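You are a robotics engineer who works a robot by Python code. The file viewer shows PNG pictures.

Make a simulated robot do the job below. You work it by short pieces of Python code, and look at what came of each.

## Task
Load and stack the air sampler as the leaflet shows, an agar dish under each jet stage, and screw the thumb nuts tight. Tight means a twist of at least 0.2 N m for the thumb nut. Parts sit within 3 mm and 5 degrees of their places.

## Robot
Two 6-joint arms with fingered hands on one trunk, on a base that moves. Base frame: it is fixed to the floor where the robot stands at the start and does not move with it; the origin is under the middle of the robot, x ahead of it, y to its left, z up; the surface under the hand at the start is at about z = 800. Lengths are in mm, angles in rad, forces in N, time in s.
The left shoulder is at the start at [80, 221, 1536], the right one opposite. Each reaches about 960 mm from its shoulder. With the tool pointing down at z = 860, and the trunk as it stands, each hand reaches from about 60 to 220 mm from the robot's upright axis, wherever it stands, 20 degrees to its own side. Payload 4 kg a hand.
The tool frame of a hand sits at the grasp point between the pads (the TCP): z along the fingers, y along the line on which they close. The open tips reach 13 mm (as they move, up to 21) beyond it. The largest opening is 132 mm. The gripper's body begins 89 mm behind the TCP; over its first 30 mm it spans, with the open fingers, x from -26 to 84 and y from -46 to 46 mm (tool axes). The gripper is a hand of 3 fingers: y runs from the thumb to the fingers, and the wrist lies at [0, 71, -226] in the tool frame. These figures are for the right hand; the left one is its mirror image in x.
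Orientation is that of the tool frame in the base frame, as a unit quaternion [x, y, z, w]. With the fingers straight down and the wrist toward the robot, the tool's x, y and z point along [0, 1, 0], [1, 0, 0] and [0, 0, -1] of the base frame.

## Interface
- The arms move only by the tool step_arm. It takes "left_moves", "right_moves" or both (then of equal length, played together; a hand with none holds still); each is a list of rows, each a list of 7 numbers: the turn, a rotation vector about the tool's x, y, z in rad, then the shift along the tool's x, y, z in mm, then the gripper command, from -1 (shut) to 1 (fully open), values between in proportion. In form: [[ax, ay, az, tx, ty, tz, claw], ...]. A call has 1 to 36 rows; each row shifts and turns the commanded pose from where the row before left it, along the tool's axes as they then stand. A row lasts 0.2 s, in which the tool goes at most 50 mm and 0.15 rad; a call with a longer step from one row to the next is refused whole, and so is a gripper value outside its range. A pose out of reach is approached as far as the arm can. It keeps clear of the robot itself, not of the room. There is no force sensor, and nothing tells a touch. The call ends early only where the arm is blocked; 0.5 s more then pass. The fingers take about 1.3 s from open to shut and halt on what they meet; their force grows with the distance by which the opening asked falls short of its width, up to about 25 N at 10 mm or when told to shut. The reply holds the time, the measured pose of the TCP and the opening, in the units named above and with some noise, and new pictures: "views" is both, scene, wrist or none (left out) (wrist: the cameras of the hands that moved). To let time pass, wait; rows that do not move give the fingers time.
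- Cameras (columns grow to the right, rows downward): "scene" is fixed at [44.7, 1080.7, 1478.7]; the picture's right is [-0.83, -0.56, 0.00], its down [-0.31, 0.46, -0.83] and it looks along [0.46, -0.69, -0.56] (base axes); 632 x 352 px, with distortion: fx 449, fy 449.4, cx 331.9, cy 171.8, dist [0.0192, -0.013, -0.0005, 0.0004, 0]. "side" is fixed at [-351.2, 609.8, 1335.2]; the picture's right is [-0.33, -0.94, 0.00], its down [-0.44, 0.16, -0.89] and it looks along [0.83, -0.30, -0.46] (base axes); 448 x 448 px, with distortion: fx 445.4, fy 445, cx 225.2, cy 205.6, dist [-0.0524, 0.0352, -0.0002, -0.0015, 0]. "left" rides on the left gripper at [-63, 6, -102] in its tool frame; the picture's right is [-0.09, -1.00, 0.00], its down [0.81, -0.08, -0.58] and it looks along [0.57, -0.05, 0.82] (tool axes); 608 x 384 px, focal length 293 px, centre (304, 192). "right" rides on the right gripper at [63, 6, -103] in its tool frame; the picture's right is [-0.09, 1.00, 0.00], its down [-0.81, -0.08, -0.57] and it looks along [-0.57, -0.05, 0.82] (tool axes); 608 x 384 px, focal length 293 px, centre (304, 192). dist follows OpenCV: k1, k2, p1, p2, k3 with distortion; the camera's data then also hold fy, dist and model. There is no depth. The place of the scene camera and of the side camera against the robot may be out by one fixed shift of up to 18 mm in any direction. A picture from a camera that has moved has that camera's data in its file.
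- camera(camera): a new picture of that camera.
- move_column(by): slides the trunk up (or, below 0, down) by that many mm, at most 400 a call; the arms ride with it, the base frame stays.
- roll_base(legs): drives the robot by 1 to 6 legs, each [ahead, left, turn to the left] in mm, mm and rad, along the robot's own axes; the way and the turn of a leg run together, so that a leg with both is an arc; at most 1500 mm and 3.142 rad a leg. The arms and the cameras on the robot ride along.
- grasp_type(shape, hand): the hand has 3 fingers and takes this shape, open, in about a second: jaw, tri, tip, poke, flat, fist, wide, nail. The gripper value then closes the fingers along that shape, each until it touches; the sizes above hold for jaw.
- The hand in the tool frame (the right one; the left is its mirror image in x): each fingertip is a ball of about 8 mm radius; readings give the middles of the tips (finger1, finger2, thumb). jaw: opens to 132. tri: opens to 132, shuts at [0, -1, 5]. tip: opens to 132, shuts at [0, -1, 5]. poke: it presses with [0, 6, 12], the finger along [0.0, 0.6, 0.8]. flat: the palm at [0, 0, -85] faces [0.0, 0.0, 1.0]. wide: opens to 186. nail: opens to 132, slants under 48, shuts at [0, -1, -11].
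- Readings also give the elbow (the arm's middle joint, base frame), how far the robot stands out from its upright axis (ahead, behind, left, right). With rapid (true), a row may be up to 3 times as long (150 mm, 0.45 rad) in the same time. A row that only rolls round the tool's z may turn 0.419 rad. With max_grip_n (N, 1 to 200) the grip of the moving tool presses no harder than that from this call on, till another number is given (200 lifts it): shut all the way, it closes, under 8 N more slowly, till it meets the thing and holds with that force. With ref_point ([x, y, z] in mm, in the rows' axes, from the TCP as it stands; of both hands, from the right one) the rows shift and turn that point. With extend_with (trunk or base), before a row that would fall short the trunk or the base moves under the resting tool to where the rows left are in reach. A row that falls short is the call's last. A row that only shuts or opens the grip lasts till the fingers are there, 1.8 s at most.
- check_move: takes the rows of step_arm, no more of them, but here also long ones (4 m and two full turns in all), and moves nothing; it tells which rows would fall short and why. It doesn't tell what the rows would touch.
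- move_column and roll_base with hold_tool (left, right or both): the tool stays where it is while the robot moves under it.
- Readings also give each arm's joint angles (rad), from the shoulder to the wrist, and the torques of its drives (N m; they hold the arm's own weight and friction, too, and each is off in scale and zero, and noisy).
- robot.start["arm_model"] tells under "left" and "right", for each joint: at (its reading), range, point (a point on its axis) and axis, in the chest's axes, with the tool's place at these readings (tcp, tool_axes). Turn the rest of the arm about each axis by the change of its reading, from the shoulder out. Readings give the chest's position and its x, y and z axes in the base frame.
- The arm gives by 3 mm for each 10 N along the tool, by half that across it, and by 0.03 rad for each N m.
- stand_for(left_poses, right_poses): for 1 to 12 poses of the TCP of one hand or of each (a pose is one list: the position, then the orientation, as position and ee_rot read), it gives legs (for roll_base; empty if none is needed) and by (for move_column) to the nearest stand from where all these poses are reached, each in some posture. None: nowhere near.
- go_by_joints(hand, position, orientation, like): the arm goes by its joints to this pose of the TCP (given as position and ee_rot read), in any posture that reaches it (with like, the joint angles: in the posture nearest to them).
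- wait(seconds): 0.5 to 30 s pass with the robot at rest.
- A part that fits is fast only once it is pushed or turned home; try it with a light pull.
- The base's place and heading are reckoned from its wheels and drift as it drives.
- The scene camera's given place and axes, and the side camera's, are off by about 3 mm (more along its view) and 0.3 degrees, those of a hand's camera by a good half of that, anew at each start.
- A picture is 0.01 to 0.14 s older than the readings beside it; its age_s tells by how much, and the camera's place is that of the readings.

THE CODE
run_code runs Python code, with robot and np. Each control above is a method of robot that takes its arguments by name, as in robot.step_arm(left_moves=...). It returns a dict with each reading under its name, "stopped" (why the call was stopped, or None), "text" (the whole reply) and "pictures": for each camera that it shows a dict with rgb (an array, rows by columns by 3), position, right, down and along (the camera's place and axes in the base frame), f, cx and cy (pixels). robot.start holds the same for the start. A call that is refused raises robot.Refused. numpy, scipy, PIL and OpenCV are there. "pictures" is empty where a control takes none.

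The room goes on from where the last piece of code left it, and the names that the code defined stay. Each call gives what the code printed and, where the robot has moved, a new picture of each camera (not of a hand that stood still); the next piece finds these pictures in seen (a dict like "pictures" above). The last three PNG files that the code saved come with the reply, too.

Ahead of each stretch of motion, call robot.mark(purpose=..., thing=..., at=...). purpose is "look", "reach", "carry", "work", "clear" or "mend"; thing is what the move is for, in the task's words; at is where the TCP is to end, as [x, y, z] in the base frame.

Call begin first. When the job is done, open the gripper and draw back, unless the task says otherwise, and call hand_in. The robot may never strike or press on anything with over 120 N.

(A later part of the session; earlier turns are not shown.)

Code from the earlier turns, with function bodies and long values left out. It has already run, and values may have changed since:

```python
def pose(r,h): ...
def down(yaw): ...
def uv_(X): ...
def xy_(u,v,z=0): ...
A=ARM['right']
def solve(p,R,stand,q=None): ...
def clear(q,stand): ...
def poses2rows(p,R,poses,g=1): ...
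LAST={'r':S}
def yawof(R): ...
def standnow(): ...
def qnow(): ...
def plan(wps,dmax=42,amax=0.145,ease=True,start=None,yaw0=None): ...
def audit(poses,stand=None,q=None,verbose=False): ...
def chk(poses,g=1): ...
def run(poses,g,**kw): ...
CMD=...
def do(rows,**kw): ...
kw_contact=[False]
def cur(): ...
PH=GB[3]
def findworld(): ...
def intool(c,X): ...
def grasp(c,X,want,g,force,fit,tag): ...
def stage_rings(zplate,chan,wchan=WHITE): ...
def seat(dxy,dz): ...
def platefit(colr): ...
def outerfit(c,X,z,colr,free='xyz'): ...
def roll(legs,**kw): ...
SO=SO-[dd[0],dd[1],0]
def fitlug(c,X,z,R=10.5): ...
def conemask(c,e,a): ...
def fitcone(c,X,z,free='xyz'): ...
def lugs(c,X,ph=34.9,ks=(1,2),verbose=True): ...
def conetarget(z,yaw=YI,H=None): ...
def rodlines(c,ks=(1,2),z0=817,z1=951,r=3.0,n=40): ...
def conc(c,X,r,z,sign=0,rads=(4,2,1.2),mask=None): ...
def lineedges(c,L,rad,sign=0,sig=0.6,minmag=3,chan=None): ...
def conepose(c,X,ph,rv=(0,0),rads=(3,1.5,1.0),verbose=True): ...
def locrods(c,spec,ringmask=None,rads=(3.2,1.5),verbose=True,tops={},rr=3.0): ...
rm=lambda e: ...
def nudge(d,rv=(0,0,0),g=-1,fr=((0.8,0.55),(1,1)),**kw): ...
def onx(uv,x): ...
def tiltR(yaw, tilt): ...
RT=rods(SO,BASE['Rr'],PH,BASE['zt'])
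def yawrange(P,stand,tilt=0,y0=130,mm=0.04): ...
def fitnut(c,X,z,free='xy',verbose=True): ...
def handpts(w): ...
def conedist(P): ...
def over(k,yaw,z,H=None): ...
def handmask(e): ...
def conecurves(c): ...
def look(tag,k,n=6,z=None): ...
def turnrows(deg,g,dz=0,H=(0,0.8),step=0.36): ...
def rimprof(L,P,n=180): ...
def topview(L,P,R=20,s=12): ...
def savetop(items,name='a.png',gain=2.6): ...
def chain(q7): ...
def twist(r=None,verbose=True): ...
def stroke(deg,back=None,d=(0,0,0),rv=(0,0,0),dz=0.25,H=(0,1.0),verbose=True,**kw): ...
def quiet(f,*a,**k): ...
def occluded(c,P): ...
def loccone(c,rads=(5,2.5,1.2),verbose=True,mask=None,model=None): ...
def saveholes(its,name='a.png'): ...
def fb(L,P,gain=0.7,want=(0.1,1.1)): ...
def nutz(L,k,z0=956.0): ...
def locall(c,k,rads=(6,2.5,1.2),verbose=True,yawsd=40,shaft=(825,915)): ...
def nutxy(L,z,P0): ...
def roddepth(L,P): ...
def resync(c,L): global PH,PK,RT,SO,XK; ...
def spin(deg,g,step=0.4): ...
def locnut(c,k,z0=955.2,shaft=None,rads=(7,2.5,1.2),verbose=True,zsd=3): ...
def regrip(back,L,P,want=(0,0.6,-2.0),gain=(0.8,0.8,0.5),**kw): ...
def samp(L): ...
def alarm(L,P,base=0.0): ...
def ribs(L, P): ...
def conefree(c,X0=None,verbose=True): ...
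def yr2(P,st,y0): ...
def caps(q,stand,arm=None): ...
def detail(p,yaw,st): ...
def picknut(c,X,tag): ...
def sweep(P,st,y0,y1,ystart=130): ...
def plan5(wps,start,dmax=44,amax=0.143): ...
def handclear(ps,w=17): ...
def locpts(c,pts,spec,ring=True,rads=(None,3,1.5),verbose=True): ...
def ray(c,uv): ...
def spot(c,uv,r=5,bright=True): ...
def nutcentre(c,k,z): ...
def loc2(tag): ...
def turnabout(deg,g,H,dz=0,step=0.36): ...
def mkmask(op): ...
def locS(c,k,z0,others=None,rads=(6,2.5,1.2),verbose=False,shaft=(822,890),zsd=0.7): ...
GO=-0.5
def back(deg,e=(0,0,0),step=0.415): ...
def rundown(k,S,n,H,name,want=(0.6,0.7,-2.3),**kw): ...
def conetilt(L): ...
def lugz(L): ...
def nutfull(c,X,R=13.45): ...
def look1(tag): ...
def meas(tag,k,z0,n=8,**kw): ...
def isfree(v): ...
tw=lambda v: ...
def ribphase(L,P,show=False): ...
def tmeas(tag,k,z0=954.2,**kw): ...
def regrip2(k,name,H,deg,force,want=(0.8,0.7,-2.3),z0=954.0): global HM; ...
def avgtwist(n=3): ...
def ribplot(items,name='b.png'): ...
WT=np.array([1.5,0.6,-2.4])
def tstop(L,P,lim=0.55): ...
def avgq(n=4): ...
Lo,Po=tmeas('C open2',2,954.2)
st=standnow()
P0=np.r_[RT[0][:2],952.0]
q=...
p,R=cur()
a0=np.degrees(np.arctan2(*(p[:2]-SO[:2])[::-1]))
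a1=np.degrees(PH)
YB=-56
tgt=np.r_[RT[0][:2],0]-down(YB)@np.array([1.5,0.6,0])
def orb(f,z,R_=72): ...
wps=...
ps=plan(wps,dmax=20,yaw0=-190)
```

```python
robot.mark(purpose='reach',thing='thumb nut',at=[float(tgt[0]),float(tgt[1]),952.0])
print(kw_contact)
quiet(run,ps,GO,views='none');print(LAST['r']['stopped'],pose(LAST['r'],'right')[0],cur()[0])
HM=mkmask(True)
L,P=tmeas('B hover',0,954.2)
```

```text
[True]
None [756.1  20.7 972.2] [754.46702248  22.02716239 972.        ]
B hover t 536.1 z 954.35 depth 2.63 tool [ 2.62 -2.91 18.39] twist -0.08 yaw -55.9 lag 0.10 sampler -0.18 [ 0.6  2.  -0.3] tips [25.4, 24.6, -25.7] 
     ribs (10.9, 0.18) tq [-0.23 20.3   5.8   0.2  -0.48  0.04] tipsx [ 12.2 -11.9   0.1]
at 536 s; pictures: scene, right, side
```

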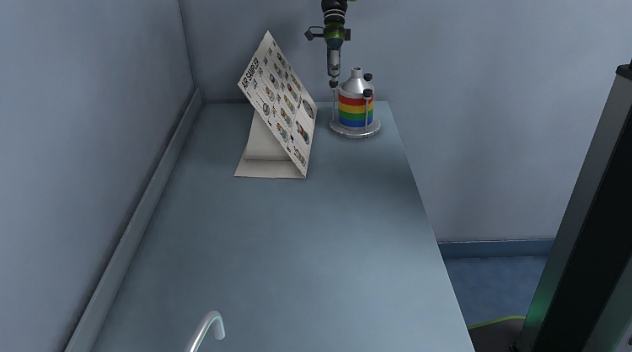

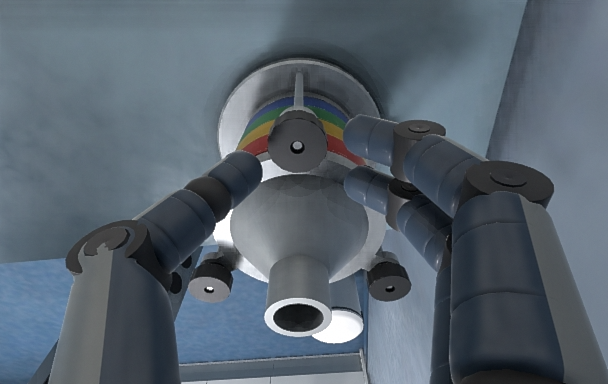

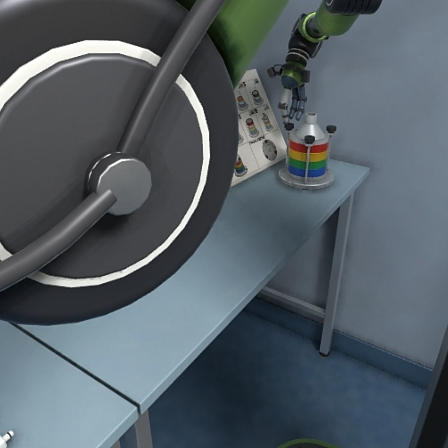

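```python
e=intool(L,P)-np.array(WT);print(e)
rows=[[0,0,0,float(e[0]*0.8),float(e[1]*0.8),float(e[2]*0.45),GO],[0,0,0,float(e[0]*0.2),float(e[1]*0.2),float(e[2]*0.55),GO]]
quiet(do,rows,views='none')
TB_=[tmeas('B o0',0,954.2)]
```

```text
[ 1.12063406 -3.51062887 20.78568424]
B o0 t 537.3 z 954.10 depth 2.45 tool [ 2.05  1.64 -2.41] twist 0.07 yaw -56.1 lag -0.08 sampler -0.28 [ 0.8  1.9 -0.2] tips [25.4, 24.6, -25.7] 
     ribs (10.2, 0.04) tq [ 0.61 21.53  4.53  0.43 -0.42  0.09] tipsx [ 12.2 -11.9   0.1]
at 537 s; pictures: scene, right, side
```

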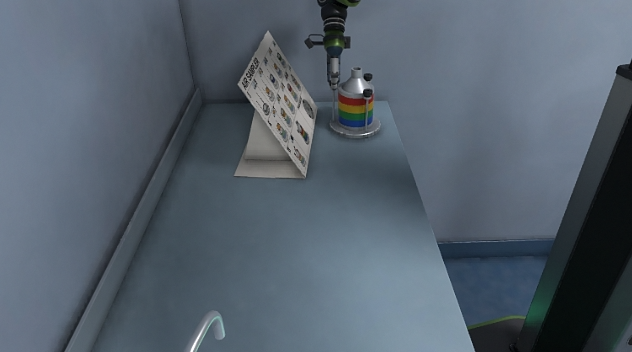

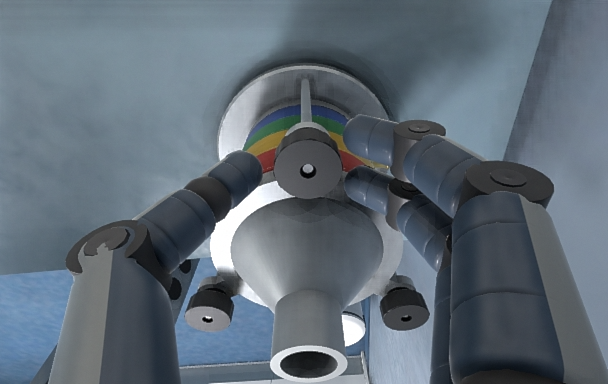

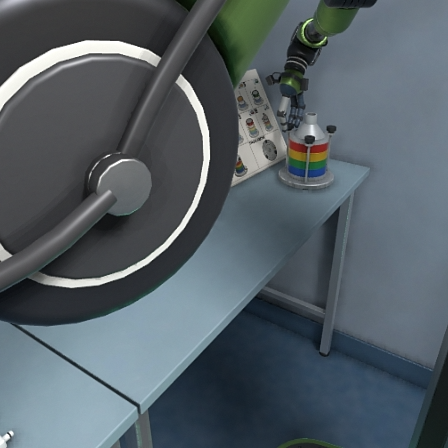

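```python
robot.mark(purpose='work',thing='thumb nut',at=[float(RT[0][0]),float(RT[0][1]),952.0])
L,P=TB_[-1];e=intool(L,P)-np.array(WT);HM=mkmask(False)
pre=[[0,0,0,float(e[0]),float(e[1]),0,GO]]+[[0,0,0,0,0,0,-1]]*2
def strokeB(pre,steps=(20,20)):
    for i,d in enumerate(steps):
        quiet(do,(pre if i==0 else [])+spin(d,-1,0.18),views='none');TB_.append(tmeas('B t%d'%len(TB_),0,954.2))
        if tstop(*TB_[-1]): print('STOP');return False
    return True
strokeB(pre)
```

```text
B t1 t 539.6 z 954.19 depth 2.47 tool [ 1.86  2.01 -3.1 ] twist 0.09 yaw -75.6 lag 0.43 sampler 1.15 [ 1.7  1.5 -0.6] tips [17.2, 16.6, -17.2] 
     ribs (7.6, 0.22) tq [ 2.830e+00  2.279e+01  7.170e+00  2.000e-02 -4.900e-01  2.900e-01] tipsx [ 11.5 -12.7   0.1]
STOP
at 540 s; pictures: scene, right, side
```

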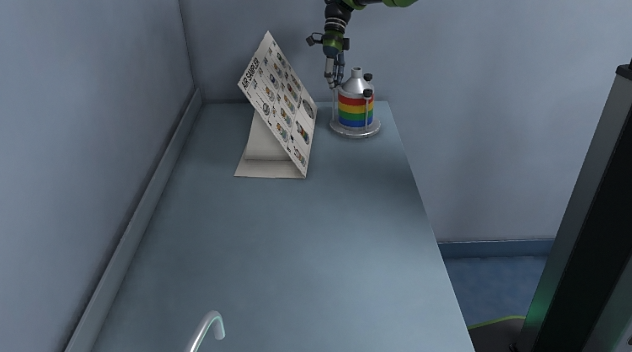

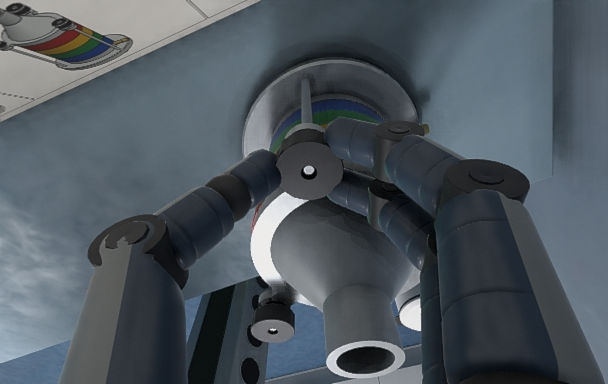

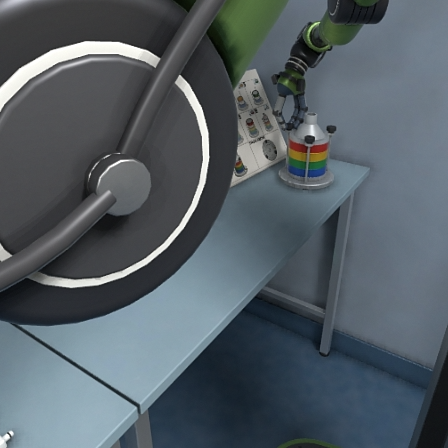

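```python
quiet(do,spin(20,-1,0.18),views='none');TB_.append(tmeas('B t%d'%len(TB_),0,954.2))
print(cur()[0],TB_[-1][0]['c']['tp'])
```

```text
B t2 t 540.5 z 953.27 depth 2.37 tool [ 2.36  1.91 -3.1 ] twist 0.09 yaw -95.5 lag 0.52 sampler -0.44 [1.5 0.8 0.1] tips [17.2, 16.6, -17.2] 
     ribs (25.4, 0.03) tq [ 1.64 19.78  7.08  0.18 -0.58  0.33] tipsx [ 11.5 -12.7   0.1]
[754.47613275  25.00751756 951.21431576] [755.3490241   25.28997584 950.28965769]
at 541 s; pictures: scene, right, side
```

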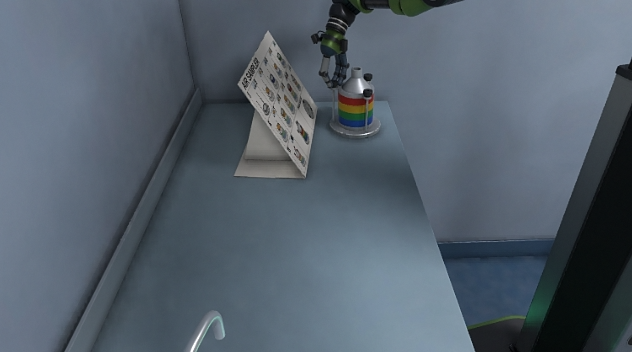

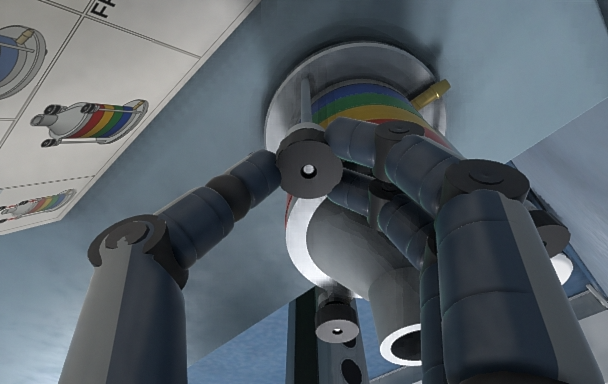

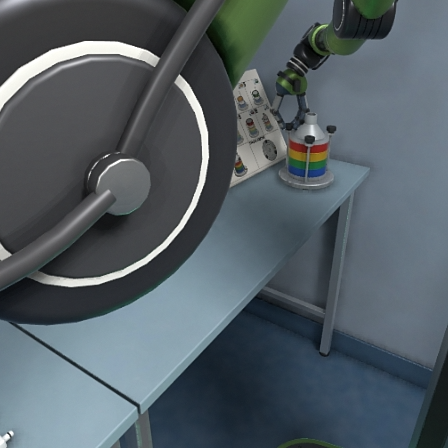

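```python
def stopB(L,P):
    r=LAST['r'];t=np.array(r['right_fingertips'])
    return twist(r,False)>0.55 or abs(samp(L))>1.8 or t[1,1]-t[0,1]>2.5 or not(-0.3<intool(L,P)[0]<3.4) or r['stopped']
def strokeB(steps=(20,20)):
    pre=regrip2(0,'B',TB_,40,25,want=(1.5,0.9,-2.4),z0=954.2)+[[0,0,0,0,0,0,-1]]
    for i,d in enumerate(steps):
        quiet(do,(pre if i==0 else [])+spin(d,-1,0.18),views='none');TB_.append(tmeas('B t%d'%len(TB_),0,954.2))
        if stopB(*TB_[-1]): print('STOP');return False
    return True
for n in range(2):
    if not strokeB((40,)): break
```

```text
B o3 t 542.8 z 954.25 depth 2.65 tool [ 2.89 -0.7  -1.59] twist 0.01 yaw -55.9 lag 0.07 sampler -0.22 [0.9 2.4 0.1] tips [23.8, 23.6, -25.2] 
     ribs (17.3, 0.16) tq [ 0.23 22.43  5.28  0.24 -0.54  0.12] tipsx [ 12.5 -12.5   0.3]
B t4 t 545.1 z 953.58 depth 1.87 tool [ 0.58  1.59 -3.4 ] twist 0.30 yaw -95.8 lag 0.20 sampler -0.38 [1.6 0.9 1. ] tips [15.0, 16.8, -16.8] 
     ribs (8.7, 0.04) tq [ 1.58 18.45  6.83  0.05 -0.84  0.66] tipsx [ 11.5 -12.8   0.4]
B o5 t 547.2 z 954.37 depth 2.41 tool [ 3.17  0.8  -2.52] twist -0.08 yaw -55.8 lag 0.21 sampler -0.12 [ 0.5  1.7 -0.2] tips [26.0, 24.2, -27.2] 
     ribs (20.9, 0.12) tq [ 2.800e-01  2.205e+01  6.090e+00  3.000e-01 -5.700e-01  2.000e-02] tipsx [ 12.4 -11.7   0.3]
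B t6 t 549.4 z 953.68 depth 2.21 tool [ 1.37  1.36 -2.81] twist 0.43 yaw -95.6 lag 0.41 sampler 0.07 [1.7 1.1 1. ] tips [14.6, 17.2, -16.5] 
     ribs (25.2, 0.09) tq [ 1.27 15.84  5.65  0.24 -1.19  0.91] tipsx [ 11.9 -12.2  -0.2]
STOP
at 549 s; pictures: scene, side
```

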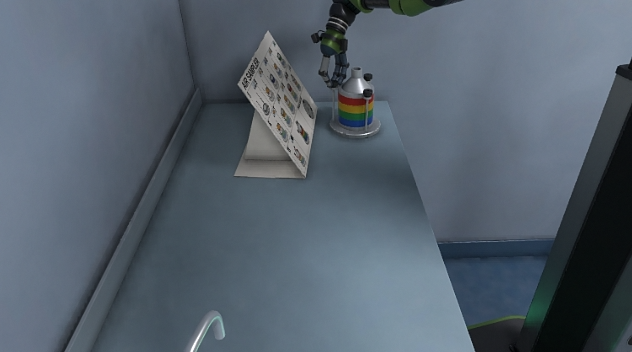

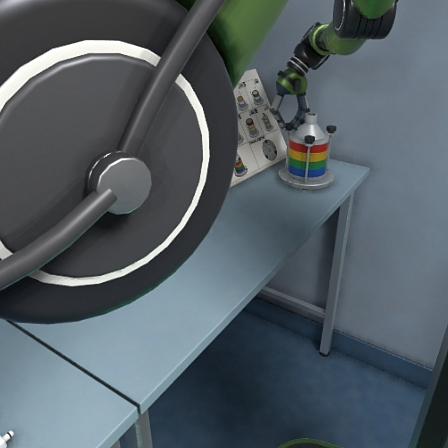

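```python
a1=avgtwist(2)
strokeB((20,20))
```

```text
twists [0.43 0.38 0.34] mean 0.38
B o7 t 552.9 z 954.56 depth 2.46 tool [ 3.42  0.66 -0.81] twist -0.06 yaw -56.1 lag -0.15 sampler -0.23 [ 1.   2.3 -1.5] tips [25.0, 24.0, -25.6] 
     ribs (14.9, 0.18) tq [-1.120e+00  2.215e+01  5.450e+00  4.200e-01 -5.100e-01 -1.000e-02] tipsx [ 12.4 -12.9   0.4]
B t8 t 555.2 z 953.96 depth 2.10 tool [ 0.86  1.89 -3.39] twist 0.44 yaw -75.5 lag 0.48 sampler 0.98 [ 2.   2.5 -0.8] tips [15.1, 17.9, -16.8] 
     ribs (2.9, 0.07) tq [ 2.49 21.97  6.21  0.13 -0.13  0.49] tipsx [ 11.5 -11.8   0.2]
STOP
at 555 s; pictures: scene, right, side
```

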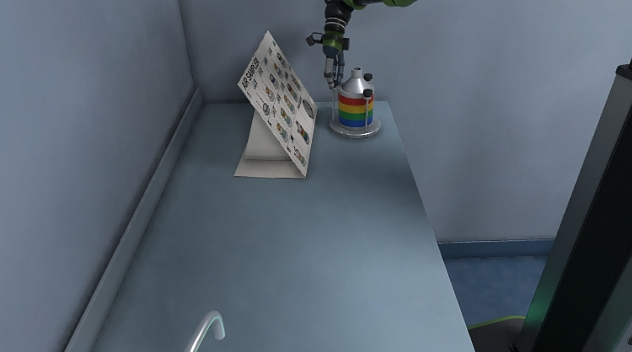

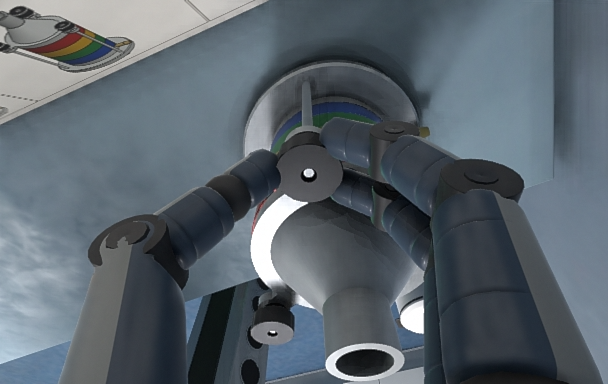

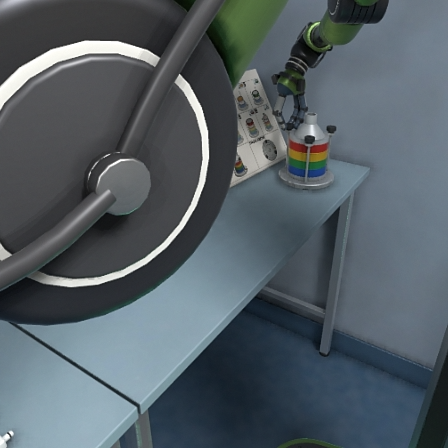

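```python
robot.mark(purpose='clear',thing='thumb nut',at=[float(RT[0][0]),float(RT[0][1]),952.0])
quiet(do,[[0,0,0,0,0,0,GO]]*2,views='none');HM=mkmask(True)
Lo,Po=tmeas('B open',0,954.2)
h=lugz(Lo)
p,R=cur();print(p,yawof(R),Lo['c']['tp'])
YA=-95
tgt=np.r_[RT[1][:2],0]-down(YA)@np.array([1.5,0.6,0])
y0=yawof(R)
def orb(f,z,R_=66): 
    a=PH+np.radians(120)*f;return (SO[0]+R_*np.cos(a),SO[1]+R_*np.sin(a),z,y0+(YA-y0)*f)
wps=[(p[0],p[1],974,y0),orb(0.15,990),orb(0.5,996,62),orb(0.85,990),(tgt[0],tgt[1],972,YA)]
ps=plan(wps,dmax=22,yaw0=y0)
for p_,R_ in ps: print(p_.round(1),round(yawof(R_),1))
audit(ps);handclear(ps,26);chk(ps,GO)
```

```text
B open t 556.6 z 954.59 depth 2.48 tool [ 0.56  1.15 -1.63] twist -0.01 yaw -76.1 lag -0.12 sampler -0.01 [ 0.5  1.  -0.7] tips [24.1, 24.1, -25.6] 
     ribs (2.9, 0.23) tq [ 0.33 19.8   6.68  0.4  -0.38  0.07] tipsx [ 12.5 -12.    0.2]
   cone [696.48 -10.54 937.83] normal [3.1 0.8] lugs [937.62 937.98 937.89]
[755.66735488  25.19671705 950.62407998] -76.00000000000006 [755.73907364  24.33797639 952.24308696]
[755.7  25.2 961.4] -76.0
[752.5  28.2 981.5] -76.6
[737.1  39.1 991.1] -79.5
[717.5  47.1 994.7] -82.5
[696.5  50.9 996. ] -85.6
[675.4  47.4 994.6] -88.7
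[655.5  40.  990.9] -91.7
[640.4  30.3 979.9] -94.1
[635.4  24.9 972. ] -95.0
n 9 margin 0.14 leaflet 104 wall 82 ikerr 0.000 q_end [ 1.25  0.15  1.49  0.68 -1.82  1.36]
[(11, 0, 91, 61), (22, 6, 89, 68), (11, 18, 77, 74), (3, 25, 58, 78), (5, 38, 40, 83), (2, 54, 26, 80), (5, 72, 18, 73), (18, 87, 4, 65), (16, 92, 0, 60)]
every row is in reach
at 557 s; pictures: scene, right, side
```

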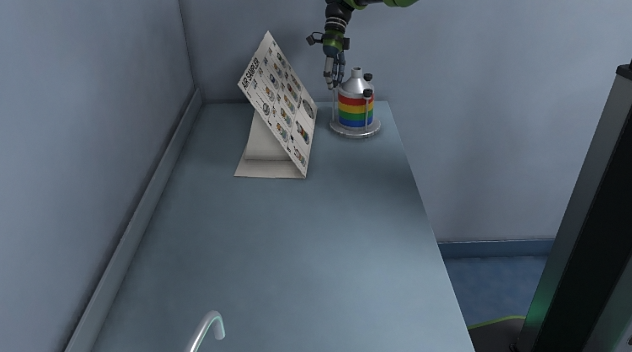

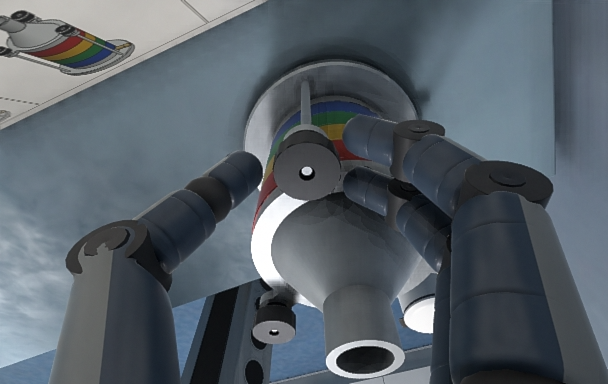

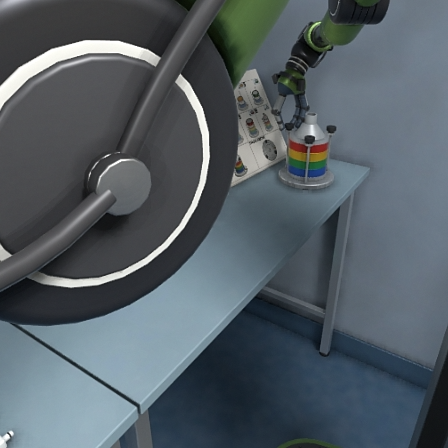

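```python
wps=[(p[0],p[1],974,y0),orb(0.15,986,76),orb(0.32,989,80),orb(0.5,990,81),orb(0.68,989,80),orb(0.85,986,76),(tgt[0],tgt[1],972,YA)]
ps=plan(wps,dmax=24,yaw0=y0)
for p_,R_ in ps: print(p_.round(1),round(yawof(R_),1))
audit(ps);handclear(ps,26);chk(ps,GO)
handclear([(np.r_[RT[1][:2],952],down(y)) for y in (-85,-95,-105,-150,-160,-170)],26)
```

```text
[755.7  25.2 961.4] -76.0
[753.8  30.7 980.3] -76.8
[744.5  48.8 986.9] -79.5
[727.9  62.2 988.9] -81.9
[707.5  68.8 989.8] -84.3
[686.   68.8 989.8] -86.8
[665.4  62.8 988.9] -89.2
[648.7  49.5 986.8] -91.6
[638.1  33.  978.6] -94.0
[635.4  24.9 972. ] -95.0
n 10 margin 0.17 leaflet 104 wall 82 ikerr 0.000 q_end [ 1.25  0.15  1.49  0.68 -1.82  1.36]
[(11, 0, 91, 61), (22, 5, 90, 70), (20, 15, 82, 82), (12, 18, 66, 89), (14, 29, 48, 94), (16, 45, 31, 96), (11, 62, 18, 91), (14, 77, 15, 81), (20, 88, 3, 67), (16, 92, 0, 60)]
every row is in reach
[(0, 82, 0, 52), (2, 83, 0, 53), (2, 86, 0, 57), (5, 60, 0, 82), (3, 57, 0, 84), (3, 55, 0, 88)]
at 557 s; pictures: scene, side
```

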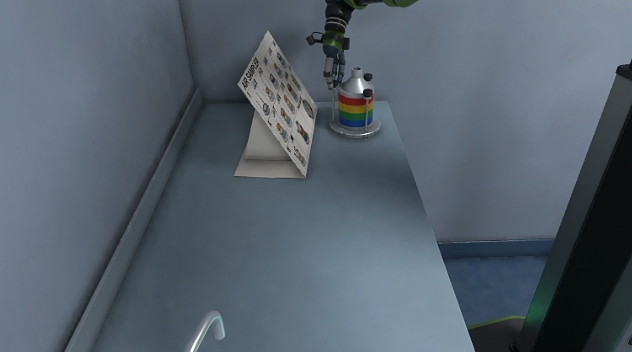

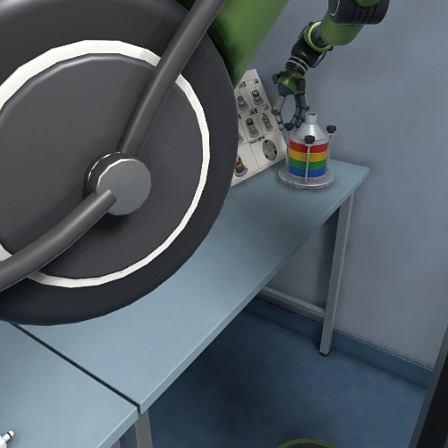

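```python
YA=-105
tgt=np.r_[RT[1][:2],0]-down(YA)@np.array([1.5,0.6,0])
wps=[(p[0],p[1],974,y0),orb(0.15,986,76),orb(0.32,989,81),orb(0.5,990,82),orb(0.68,989,81),orb(0.85,986,76),(tgt[0],tgt[1],972,YA)]
ps=plan(wps,dmax=24,yaw0=y0)
audit(ps);handclear(ps,26);chk(ps,GO)
robot.mark(purpose='reach',thing='thumb nut',at=[float(tgt[0]),float(tgt[1]),952.0])
quiet(run,ps,GO,views='none');print(LAST['r']['stopped'],pose(LAST['r'],'right')[0],cur()[0])
HM=mkmask(True)
L,P=tmeas('A2 hover',1,954.2)
```

```text
n 10 margin 0.20 leaflet 104 wall 82 ikerr 0.000 q_end [ 1.26  0.11  1.53  0.69 -1.72  1.5 ]
[(11, 0, 91, 61), (22, 5, 90, 70), (19, 15, 81, 82), (12, 19, 65, 90), (16, 31, 47, 96), (16, 47, 30, 96), (13, 65, 18, 90), (20, 81, 15, 81), (23, 91, 3, 70), (20, 93, 0, 64)]
every row is in reach
None [638.5  27.9 973.9] [635.56561803  25.16935183 972.        ]
A2 hover t 559.7 z 954.52 depth 2.18 tool [ 1.95 -1.49 18.83] twist -0.02 yaw -105.1 lag -0.07 sampler -0.53 [1.8 3.2 0.6] tips [24.2, 24.1, -25.6] 
     ribs (1.9, 0.19) tq [-0.27 12.48  6.48  0.5   0.02 -0.02] tipsx [ 12.8 -12.    0.2]
at 560 s; pictures: scene, right, side
```

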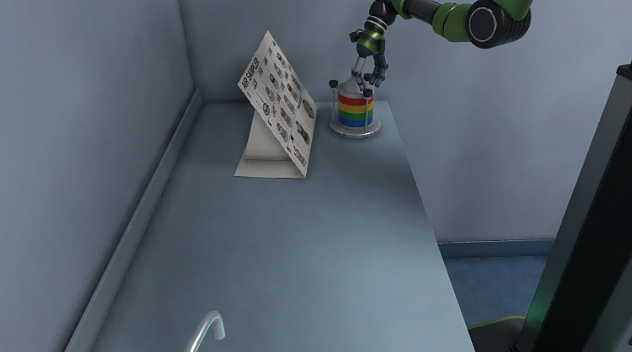

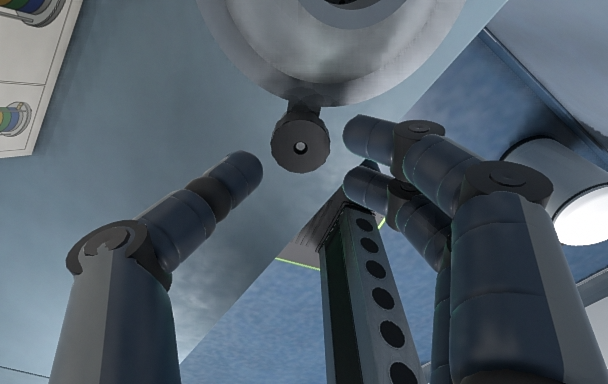

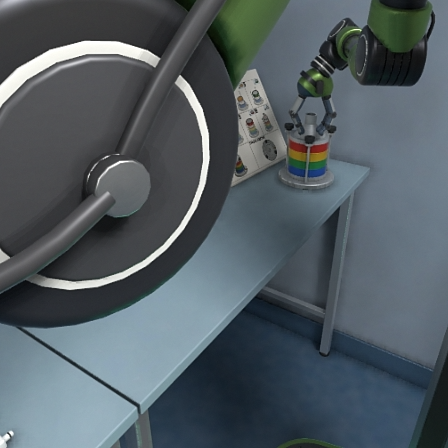

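```python
e=intool(L,P)-np.array(WT);print(e)
rows=[[0,0,0,float(e[0]*0.8),float(e[1]*0.8),float(e[2]*0.45),GO],[0,0,0,float(e[0]*0.2),float(e[1]*0.2),float(e[2]*0.55),GO]]
quiet(do,rows,views='none')
TA2=[tmeas('A2 o0',1,954.2)]
```

```text
[ 0.45455785 -2.08889336 21.23107162]
A2 o0 t 560.6 z 954.43 depth 2.48 tool [ 0.89  0.18 -2.11] twist -0.05 yaw -105.0 lag -0.04 sampler -0.55 [ 0.7  2.  -1.3] tips [24.2, 24.1, -25.6] 
     ribs (1.5, 0.18) tq [ 0.27 12.71  7.02  0.57 -0.06 -0.03] tipsx [ 12.8 -12.    0.2]
at 561 s; pictures: scene, right, side
```

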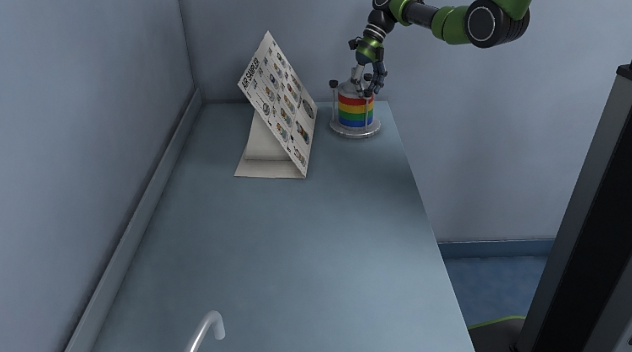

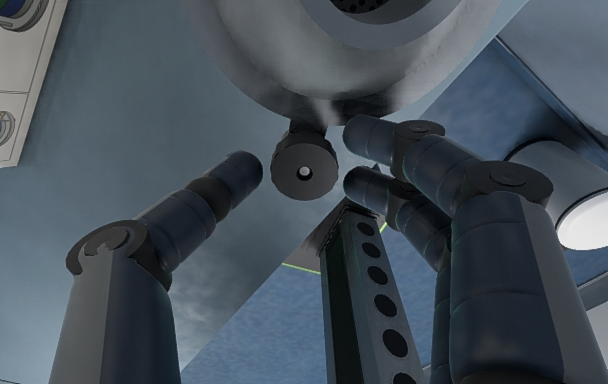

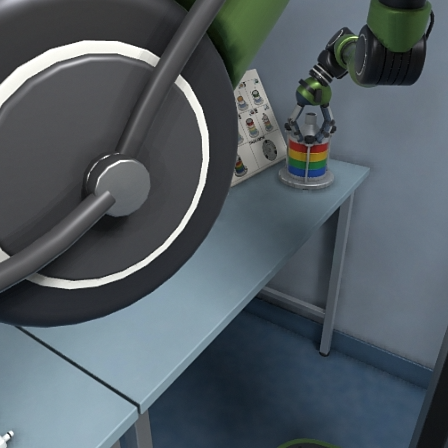

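```python
robot.mark(purpose='work',thing='thumb nut',at=[float(RT[1][0]),float(RT[1][1]),952.0])
L,P=TA2[-1];e=intool(L,P)-np.array([1.8,0.5,-2.4]);HM=mkmask(False)
pre=[[0,0,0,float(e[0]),float(e[1]),0,GO]]+[[0,0,0,0,0,0,-1]]*2
for i in range(4):
    quiet(do,(pre if i==0 else [])+spin(16,-1,0.16),views='none');TA2.append(tmeas('A2 t%d'%len(TA2),1,954.2))
    if stopB(*TA2[-1]): print('STOP');break
```

```text
A2 t1 t 562.5 z 954.29 depth 2.15 tool [ 0.13  1.37 -3.02] twist 0.29 yaw -120.4 lag 0.55 sampler -0.48 [ 1.5  1.1 -0.4] tips [14.2, 17.4, -16.4] 
     ribs (12.2, 0.22) tq [ 1.04  9.97  7.06  0.15 -0.51  0.54] tipsx [ 12.1 -12.3   0. ]
STOP
at 563 s; pictures: scene, right, side
```

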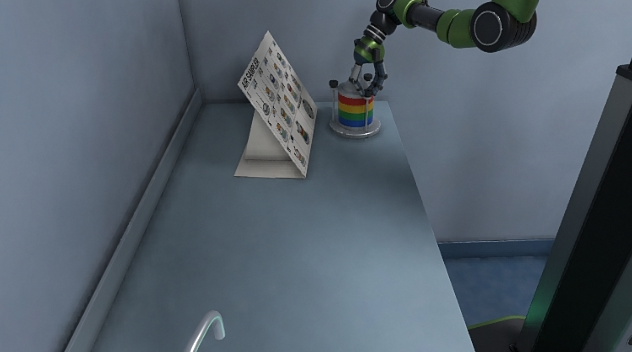

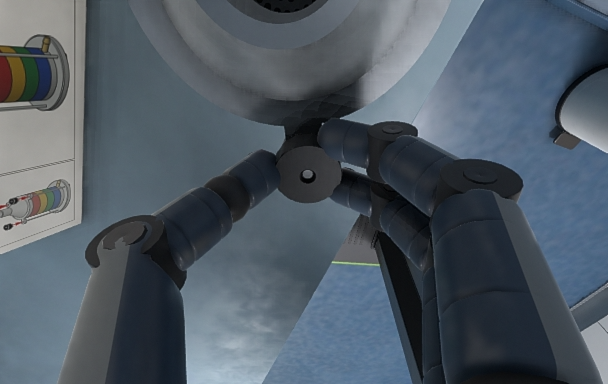

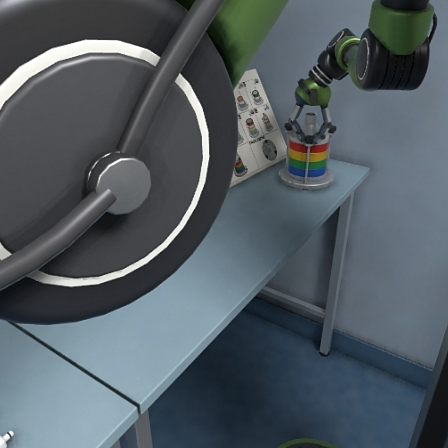

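```python
a1=avgtwist(3)
robot.mark(purpose='clear',thing='thumb nut',at=[float(RT[1][0]),float(RT[1][1]),952.0])
quiet(do,[[0,0,0,0,0,0,GO]]*2,views='none');HM=mkmask(True)
a0=avgtwist(3)
Lo,Po=tmeas('A2 open',1,954.2)
print('net %.2f'%(a1-a0))
```

```text
twists [0.29 0.15 0.18 0.01] mean 0.16
twists [0.05 0.08 0.07 0.08] mean 0.07
A2 open t 567.0 z 954.47 depth 2.42 tool [ 2.42  0.8  -2.87] twist 0.08 yaw -121.0 lag -0.05 sampler -0.46 [ 0.1  3.  -0.2] tips [24.3, 23.9, -24.9] 
     ribs (12.6, 0.22) tq [ 0.33 11.49  7.23  0.58  0.03  0.12] tipsx [ 11.9 -11.5  -0.4]
net 0.09
at 567 s; pictures: scene, right, side
```

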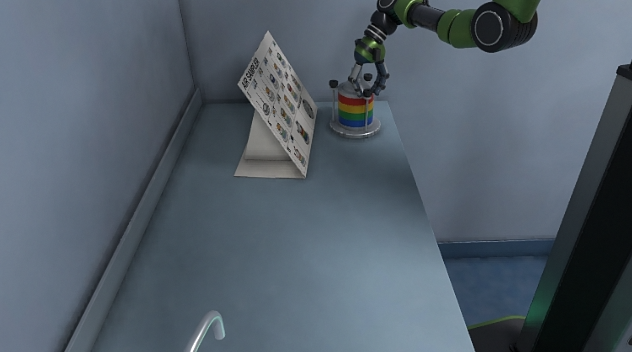

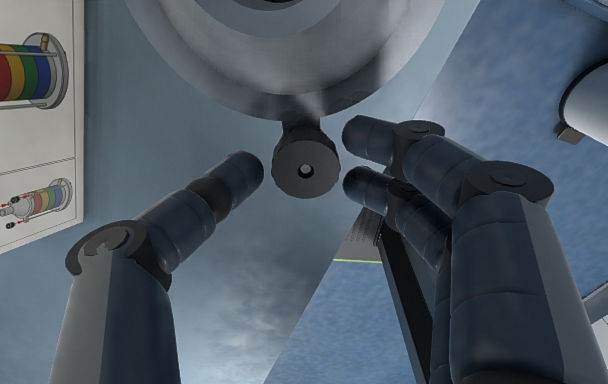

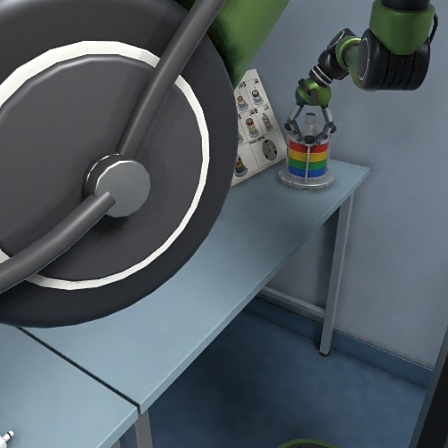

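```python
robot.mark(purpose='work',thing='thumb nut',at=[float(RT[1][0]),float(RT[1][1]),952.0])
HM=mkmask(False)
pre=[[0,0,0,0,0,0,-1]]*3
for i in range(4):
    quiet(do,(pre if i==0 else [])+spin(12,-1,0.12),views='none');TA2.append(tmeas('A2 t%d'%len(TA2),1,954.2))
    L,P=TA2[-1];t=np.array(LAST['r']['right_fingertips'])
    if abs(samp(L)+0.46)>1.5 or t[1,1]-t[0,1]>3.0 or not(-0.3<intool(L,P)[0]<3.8): print('STOP');break
```

```text
A2 t2 t 569.3 z 954.42 depth 2.20 tool [ 2.53  1.36 -3.14] twist 0.29 yaw -132.7 lag 0.25 sampler -0.52 [ 2.   1.8 -0.9] tips [15.8, 15.0, -16.2] 
     ribs (0.8, 0.1) tq [ 0.46 12.61  7.74  0.29  0.43  0.18] tipsx [ 12.1 -11.8  -0.3]
A2 t3 t 570.3 z 954.44 depth 2.18 tool [ 1.41  1.6  -2.86] twist 0.21 yaw -144.8 lag 0.22 sampler -0.61 [ 0.7  0.9 -0.7] tips [15.8, 16.1, -16.2] 
     ribs (11.3, 0.22) tq [ 0.78  8.34  7.57  0.23 -0.11  0.31] tipsx [ 12.1 -11.1  -0.3]
A2 t4 t 571.2 z 954.43 depth 1.99 tool [-0.77  1.24 -2.73] twist 0.41 yaw -156.3 lag 0.66 sampler -0.34 [ 0.6  1.5 -0.8] tips [13.5, 17.1, -16.2] 
     ribs (9.4, 0.22) tq [-1.02  7.43  8.02  0.76 -0.52  0.76] tipsx [ 11.4 -11.9  -0.3]
STOP
at 571 s; pictures: scene, right, side
```

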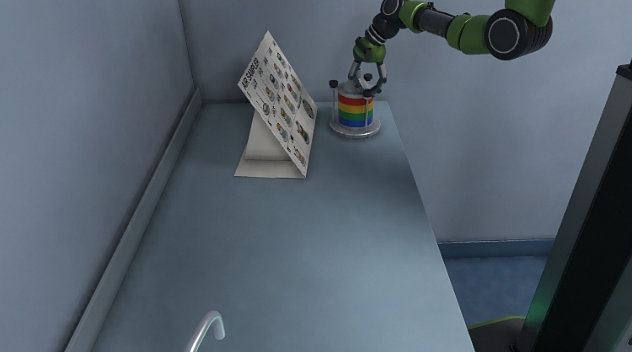

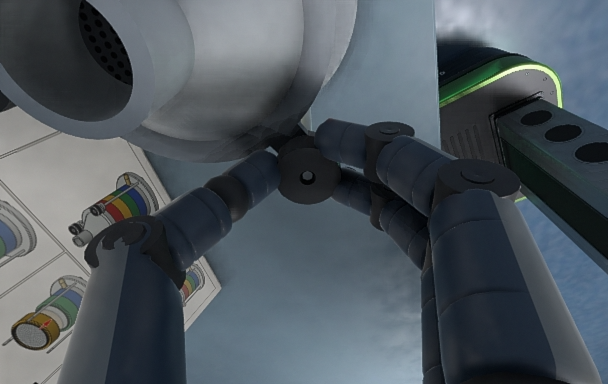

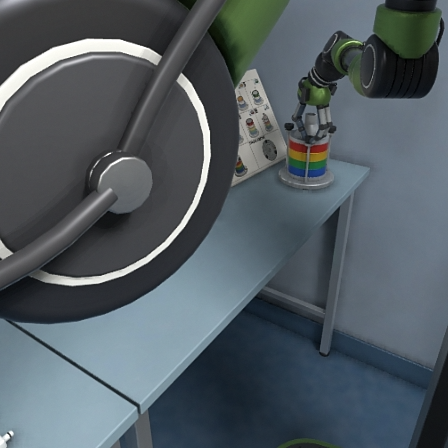

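```python
robot.mark(purpose='clear',thing='thumb nut',at=[float(RT[1][0]),float(RT[1][1]),952.0])
quiet(do,[[0,0,0,0,0,0,GO]]*2,views='none');HM=mkmask(True)
Lo,Po=tmeas('A2 open2',1,954.2)
p,R=cur();y0=yawof(R);print(p,y0,uv_(p),uv_(np.r_[SO[:2],0]))
for tg in [(330,150,1080),(360,130,1060),(340,100,1060),(380,150,1040)]:
    E=xy_(*tg)
    wps=[(p[0],p[1],985,y0),(p[0]+(E[0]-p[0])*0.2,p[1]+(E[1]-p[1])*0.2,1025,y0),(E[0],E[1],E[2],y0)]
    ps=plan(wps,dmax=40,yaw0=y0);print(tg,E.round(0));audit(ps);handclear(ps,26)
```

```text
A2 open2 t 572.6 z 954.61 depth 2.38 tool [ 2.34  0.02 -2.53] twist 0.05 yaw -156.8 lag 0.19 sampler -0.31 [ 0.5  1.8 -0.1] tips [25.4, 25.4, -24.8] 
     ribs (0.1, 0.55) tq [-0.12  9.17  7.44  0.33  0.27  0.09] tipsx [ 12.1 -12.4  -0.5]
[635.75125409  27.60922641 950.76892838] -156.99999999999994 [254. 107. 951.] [187. 134.   0.]
(330, 150, 1080) [ 626.  114. 1080.]
n 6 margin 0.34 leaflet 182 wall 186 ikerr 0.000 q_end [ 0.97 -0.08  2.06  0.33 -1.36  2.66]
[(19, 63, 0, 94), (39, 81, 25, 103), (62, 105, 55, 129), (90, 130, 85, 159), (120, 156, 111, 190), (135, 170, 124, 206)]
(360, 130, 1060) [ 592.  127. 1060.]
n 6 margin 0.34 leaflet 182 wall 186 ikerr 0.000 q_end [ 0.94 -0.19  2.1   0.32 -1.29  2.66]
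[(20, 63, 0, 94), (41, 84, 27, 105), (69, 113, 57, 136), (103, 142, 86, 171), (137, 171, 111, 205), (153, 185, 124, 221)]
(340, 100, 1060) [ 580.   93. 1060.]
n 5 margin 0.44 leaflet 183 wall 186 ikerr 0.000 q_end [ 1.06 -0.21  2.12  0.38 -1.33  2.55]
[(22, 64, 0, 95), (44, 89, 33, 109), (78, 125, 67, 144), (117, 161, 98, 183), (136, 177, 111, 202)]
(380, 150, 1040) [ 597.  155. 1040.]
n 6 margin 0.27 leaflet 183 wall 186 ikerr 0.000 q_end [ 0.85 -0.19  2.04  0.27 -1.21  2.73]
[(22, 64, 0, 95), (45, 87, 31, 109), (78, 116, 60, 144), (113, 144, 83, 180), (141, 174, 111, 216), (155, 190, 126, 230)]
at 573 s; pictures: scene, right, side
```

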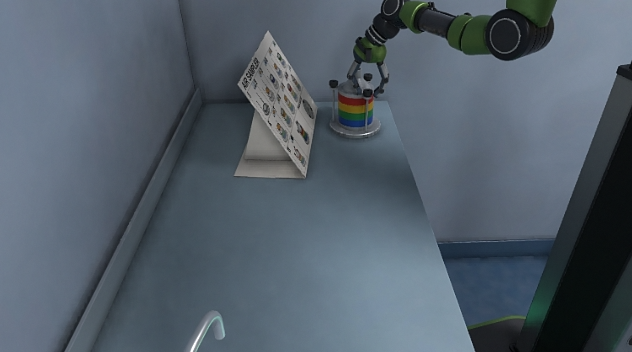

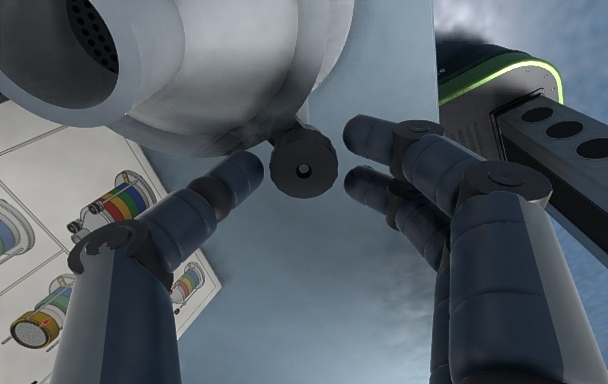

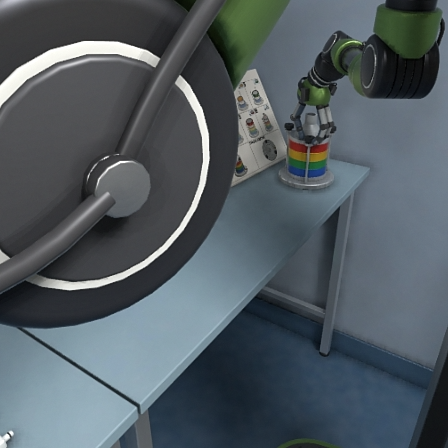

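```python
E=xy_(350,150,1085)
wps=[(p[0],p[1],985,y0),(p[0]+(E[0]-p[0])*0.2,p[1]+(E[1]-p[1])*0.2,1028,y0),(E[0],E[1],E[2],y0)]
ps=plan(wps,dmax=36,yaw0=y0)
for p_,R_ in ps: print(p_.round(0))
audit(ps);chk(ps,GO)
rows=poses2rows(p,R,ps,GO)
gs=[GO,GO,GO,0.0,0.6]+[1]*10
for r_,g in zip(rows,gs): r_[6]=float(g)
rows[-1][6]=1.0
robot.mark(purpose='clear',thing='air sampler',at=[float(v) for v in E])
r=do(rows,views='both')
print(r['text'][:900])
```

```text
[636.  28. 966.]
[635.  30. 997.]
[ 632.   45. 1024.]
[ 628.   65. 1047.]
[ 623.   89. 1066.]
[ 617.  116. 1080.]
[ 614.  130. 1085.]
n 7 margin 0.30 leaflet 181 wall 186 ikerr 0.000 q_end [ 0.92 -0.11  2.1   0.3  -1.36  2.7 ]
every row is in reach
t 574.6 stop None p [ 617.   131.9 1086.3] yaw -156.84 z [ 0.0022 -0.0039 -1.    ] w 130.4 tips [[12.1, 72.6, 4.5], [-12.1, 71.7, 5.1], [0.1, -74.9, 4.1]] 
 q [0.927, -0.106, 0.0, 2.101, 0.309, -1.365, 2.693] tq [0.55, 7.67, 1.45, 7.22, 0.31, 0.36, 0.0] chest [7.7, 216.1, 1581.3]
 meas-cmd [2.6 1.5 1.3] [-0.0039 -0.0022  0.0028]
time: 574.6
left_position: [-321.7, 922.7, 1051.2]
left_ee_rot: [0.353, 0.936, -0.001, 0.001]
left_width: 131.6
left_shape: jaw
left_fingertips: [[-12.3, 73.5, 5.4], [11.9, 74.5, 5.8], [0.7, -74.2, 3.6]]
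left_joint angles: [1.019, 0.579, 0.0, 1.066, -0.639, -1.976, -1.18]
left_joint torques: [-0.59, 16.64, 0.27, 8.98, -0.27, -0.25, -0.04]
left_elbow: [-173.0, 647.2, 1292.2]
right_position: [617.0, 131.9, 1086.3]
right_ee_rot: [0.835, -0.551, 0.002, 0.001]
right_width: 130.4
right_shape: tip
right_fingertips: [[12.1, 72.6, 4.5], [-12.1, 71.7, 5.1], [0.1, -74.9, 4.1]]
right_joint angles: [0.927, -0.106, 0.0, 2.101, 0.309, -1.365, 2.693]
right_joint torques: [0.55, 7.67, 1.45, 7.22, 0.31, 0.36, 0.0]
right_elbow: [224.1, 128.5, 1204.2]
right joints allow a turn about the tool's z of: [0.175, -1.222]
trunk travel left (down, up): [-834.0, 6.0]
robot x, y, heading: [7.0, 213.9, 0.848]
stands o
at 575 s; pictures: scene, right, side
```

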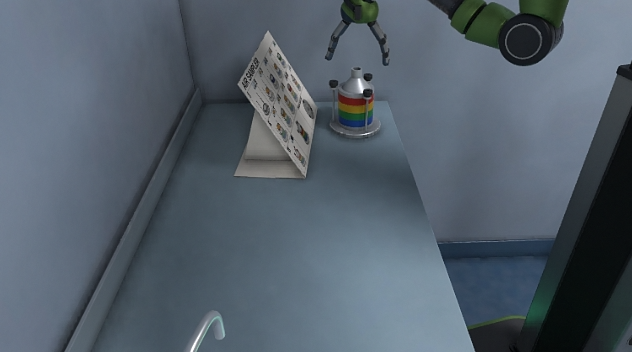

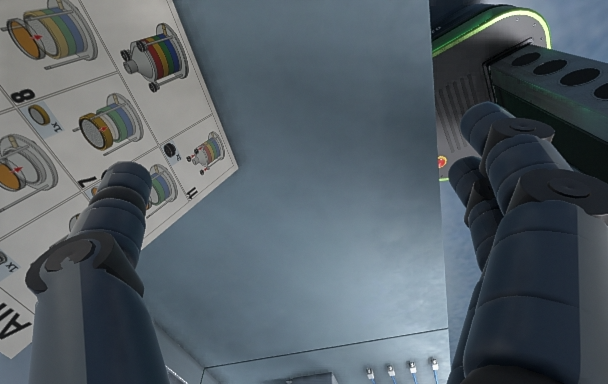

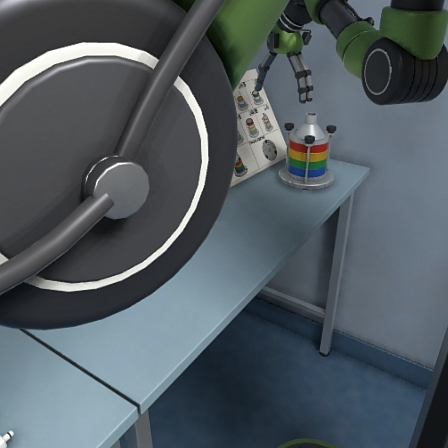

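```python
from PIL import Image
def avgpic(cam,n=8):
    return np.mean([robot.camera(camera=cam)['pictures'][cam]['rgb'].astype(float) for i in range(n)],0).astype(np.uint8)
s=avgpic('scene');d=avgpic('side');w=avgpic('right')
a=Image.fromarray(s[55:150,315:400]).resize((595,665),Image.LANCZOS)
b=Image.fromarray(d[103:198,268:353]).resize((595,665),Image.LANCZOS)
c=Image.fromarray(w[10:105,115:200]).rotate(180).resize((595,665),Image.LANCZOS)
im=Image.new('RGB',(1785,665));im.paste(a,(0,0));im.paste(b,(595,0));im.paste(c,(1190,0));im.save('final.png')
```

```text
at 575 s; pictures: final.png
```

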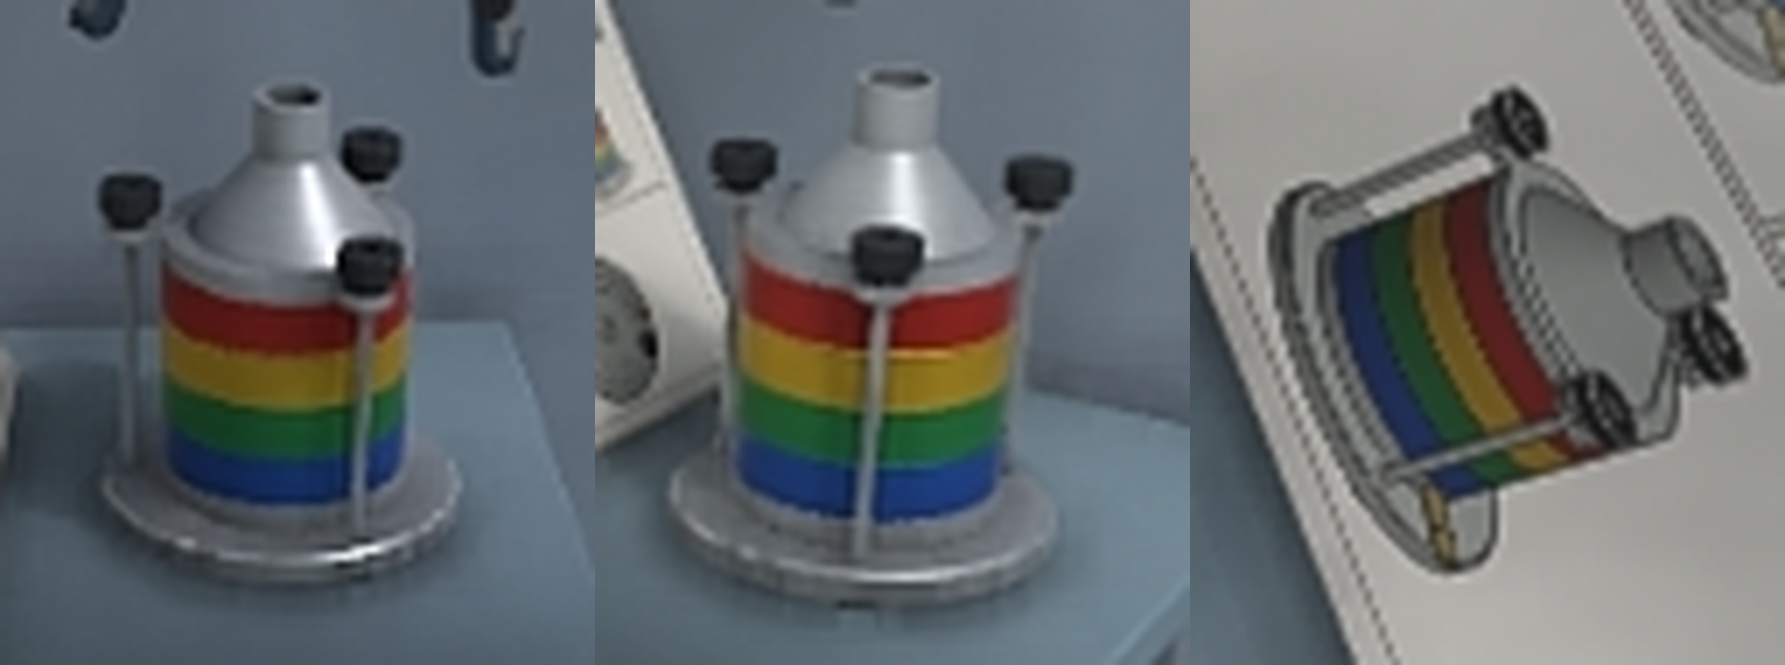

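Request:
hand_in()

```text
Handed in.
```

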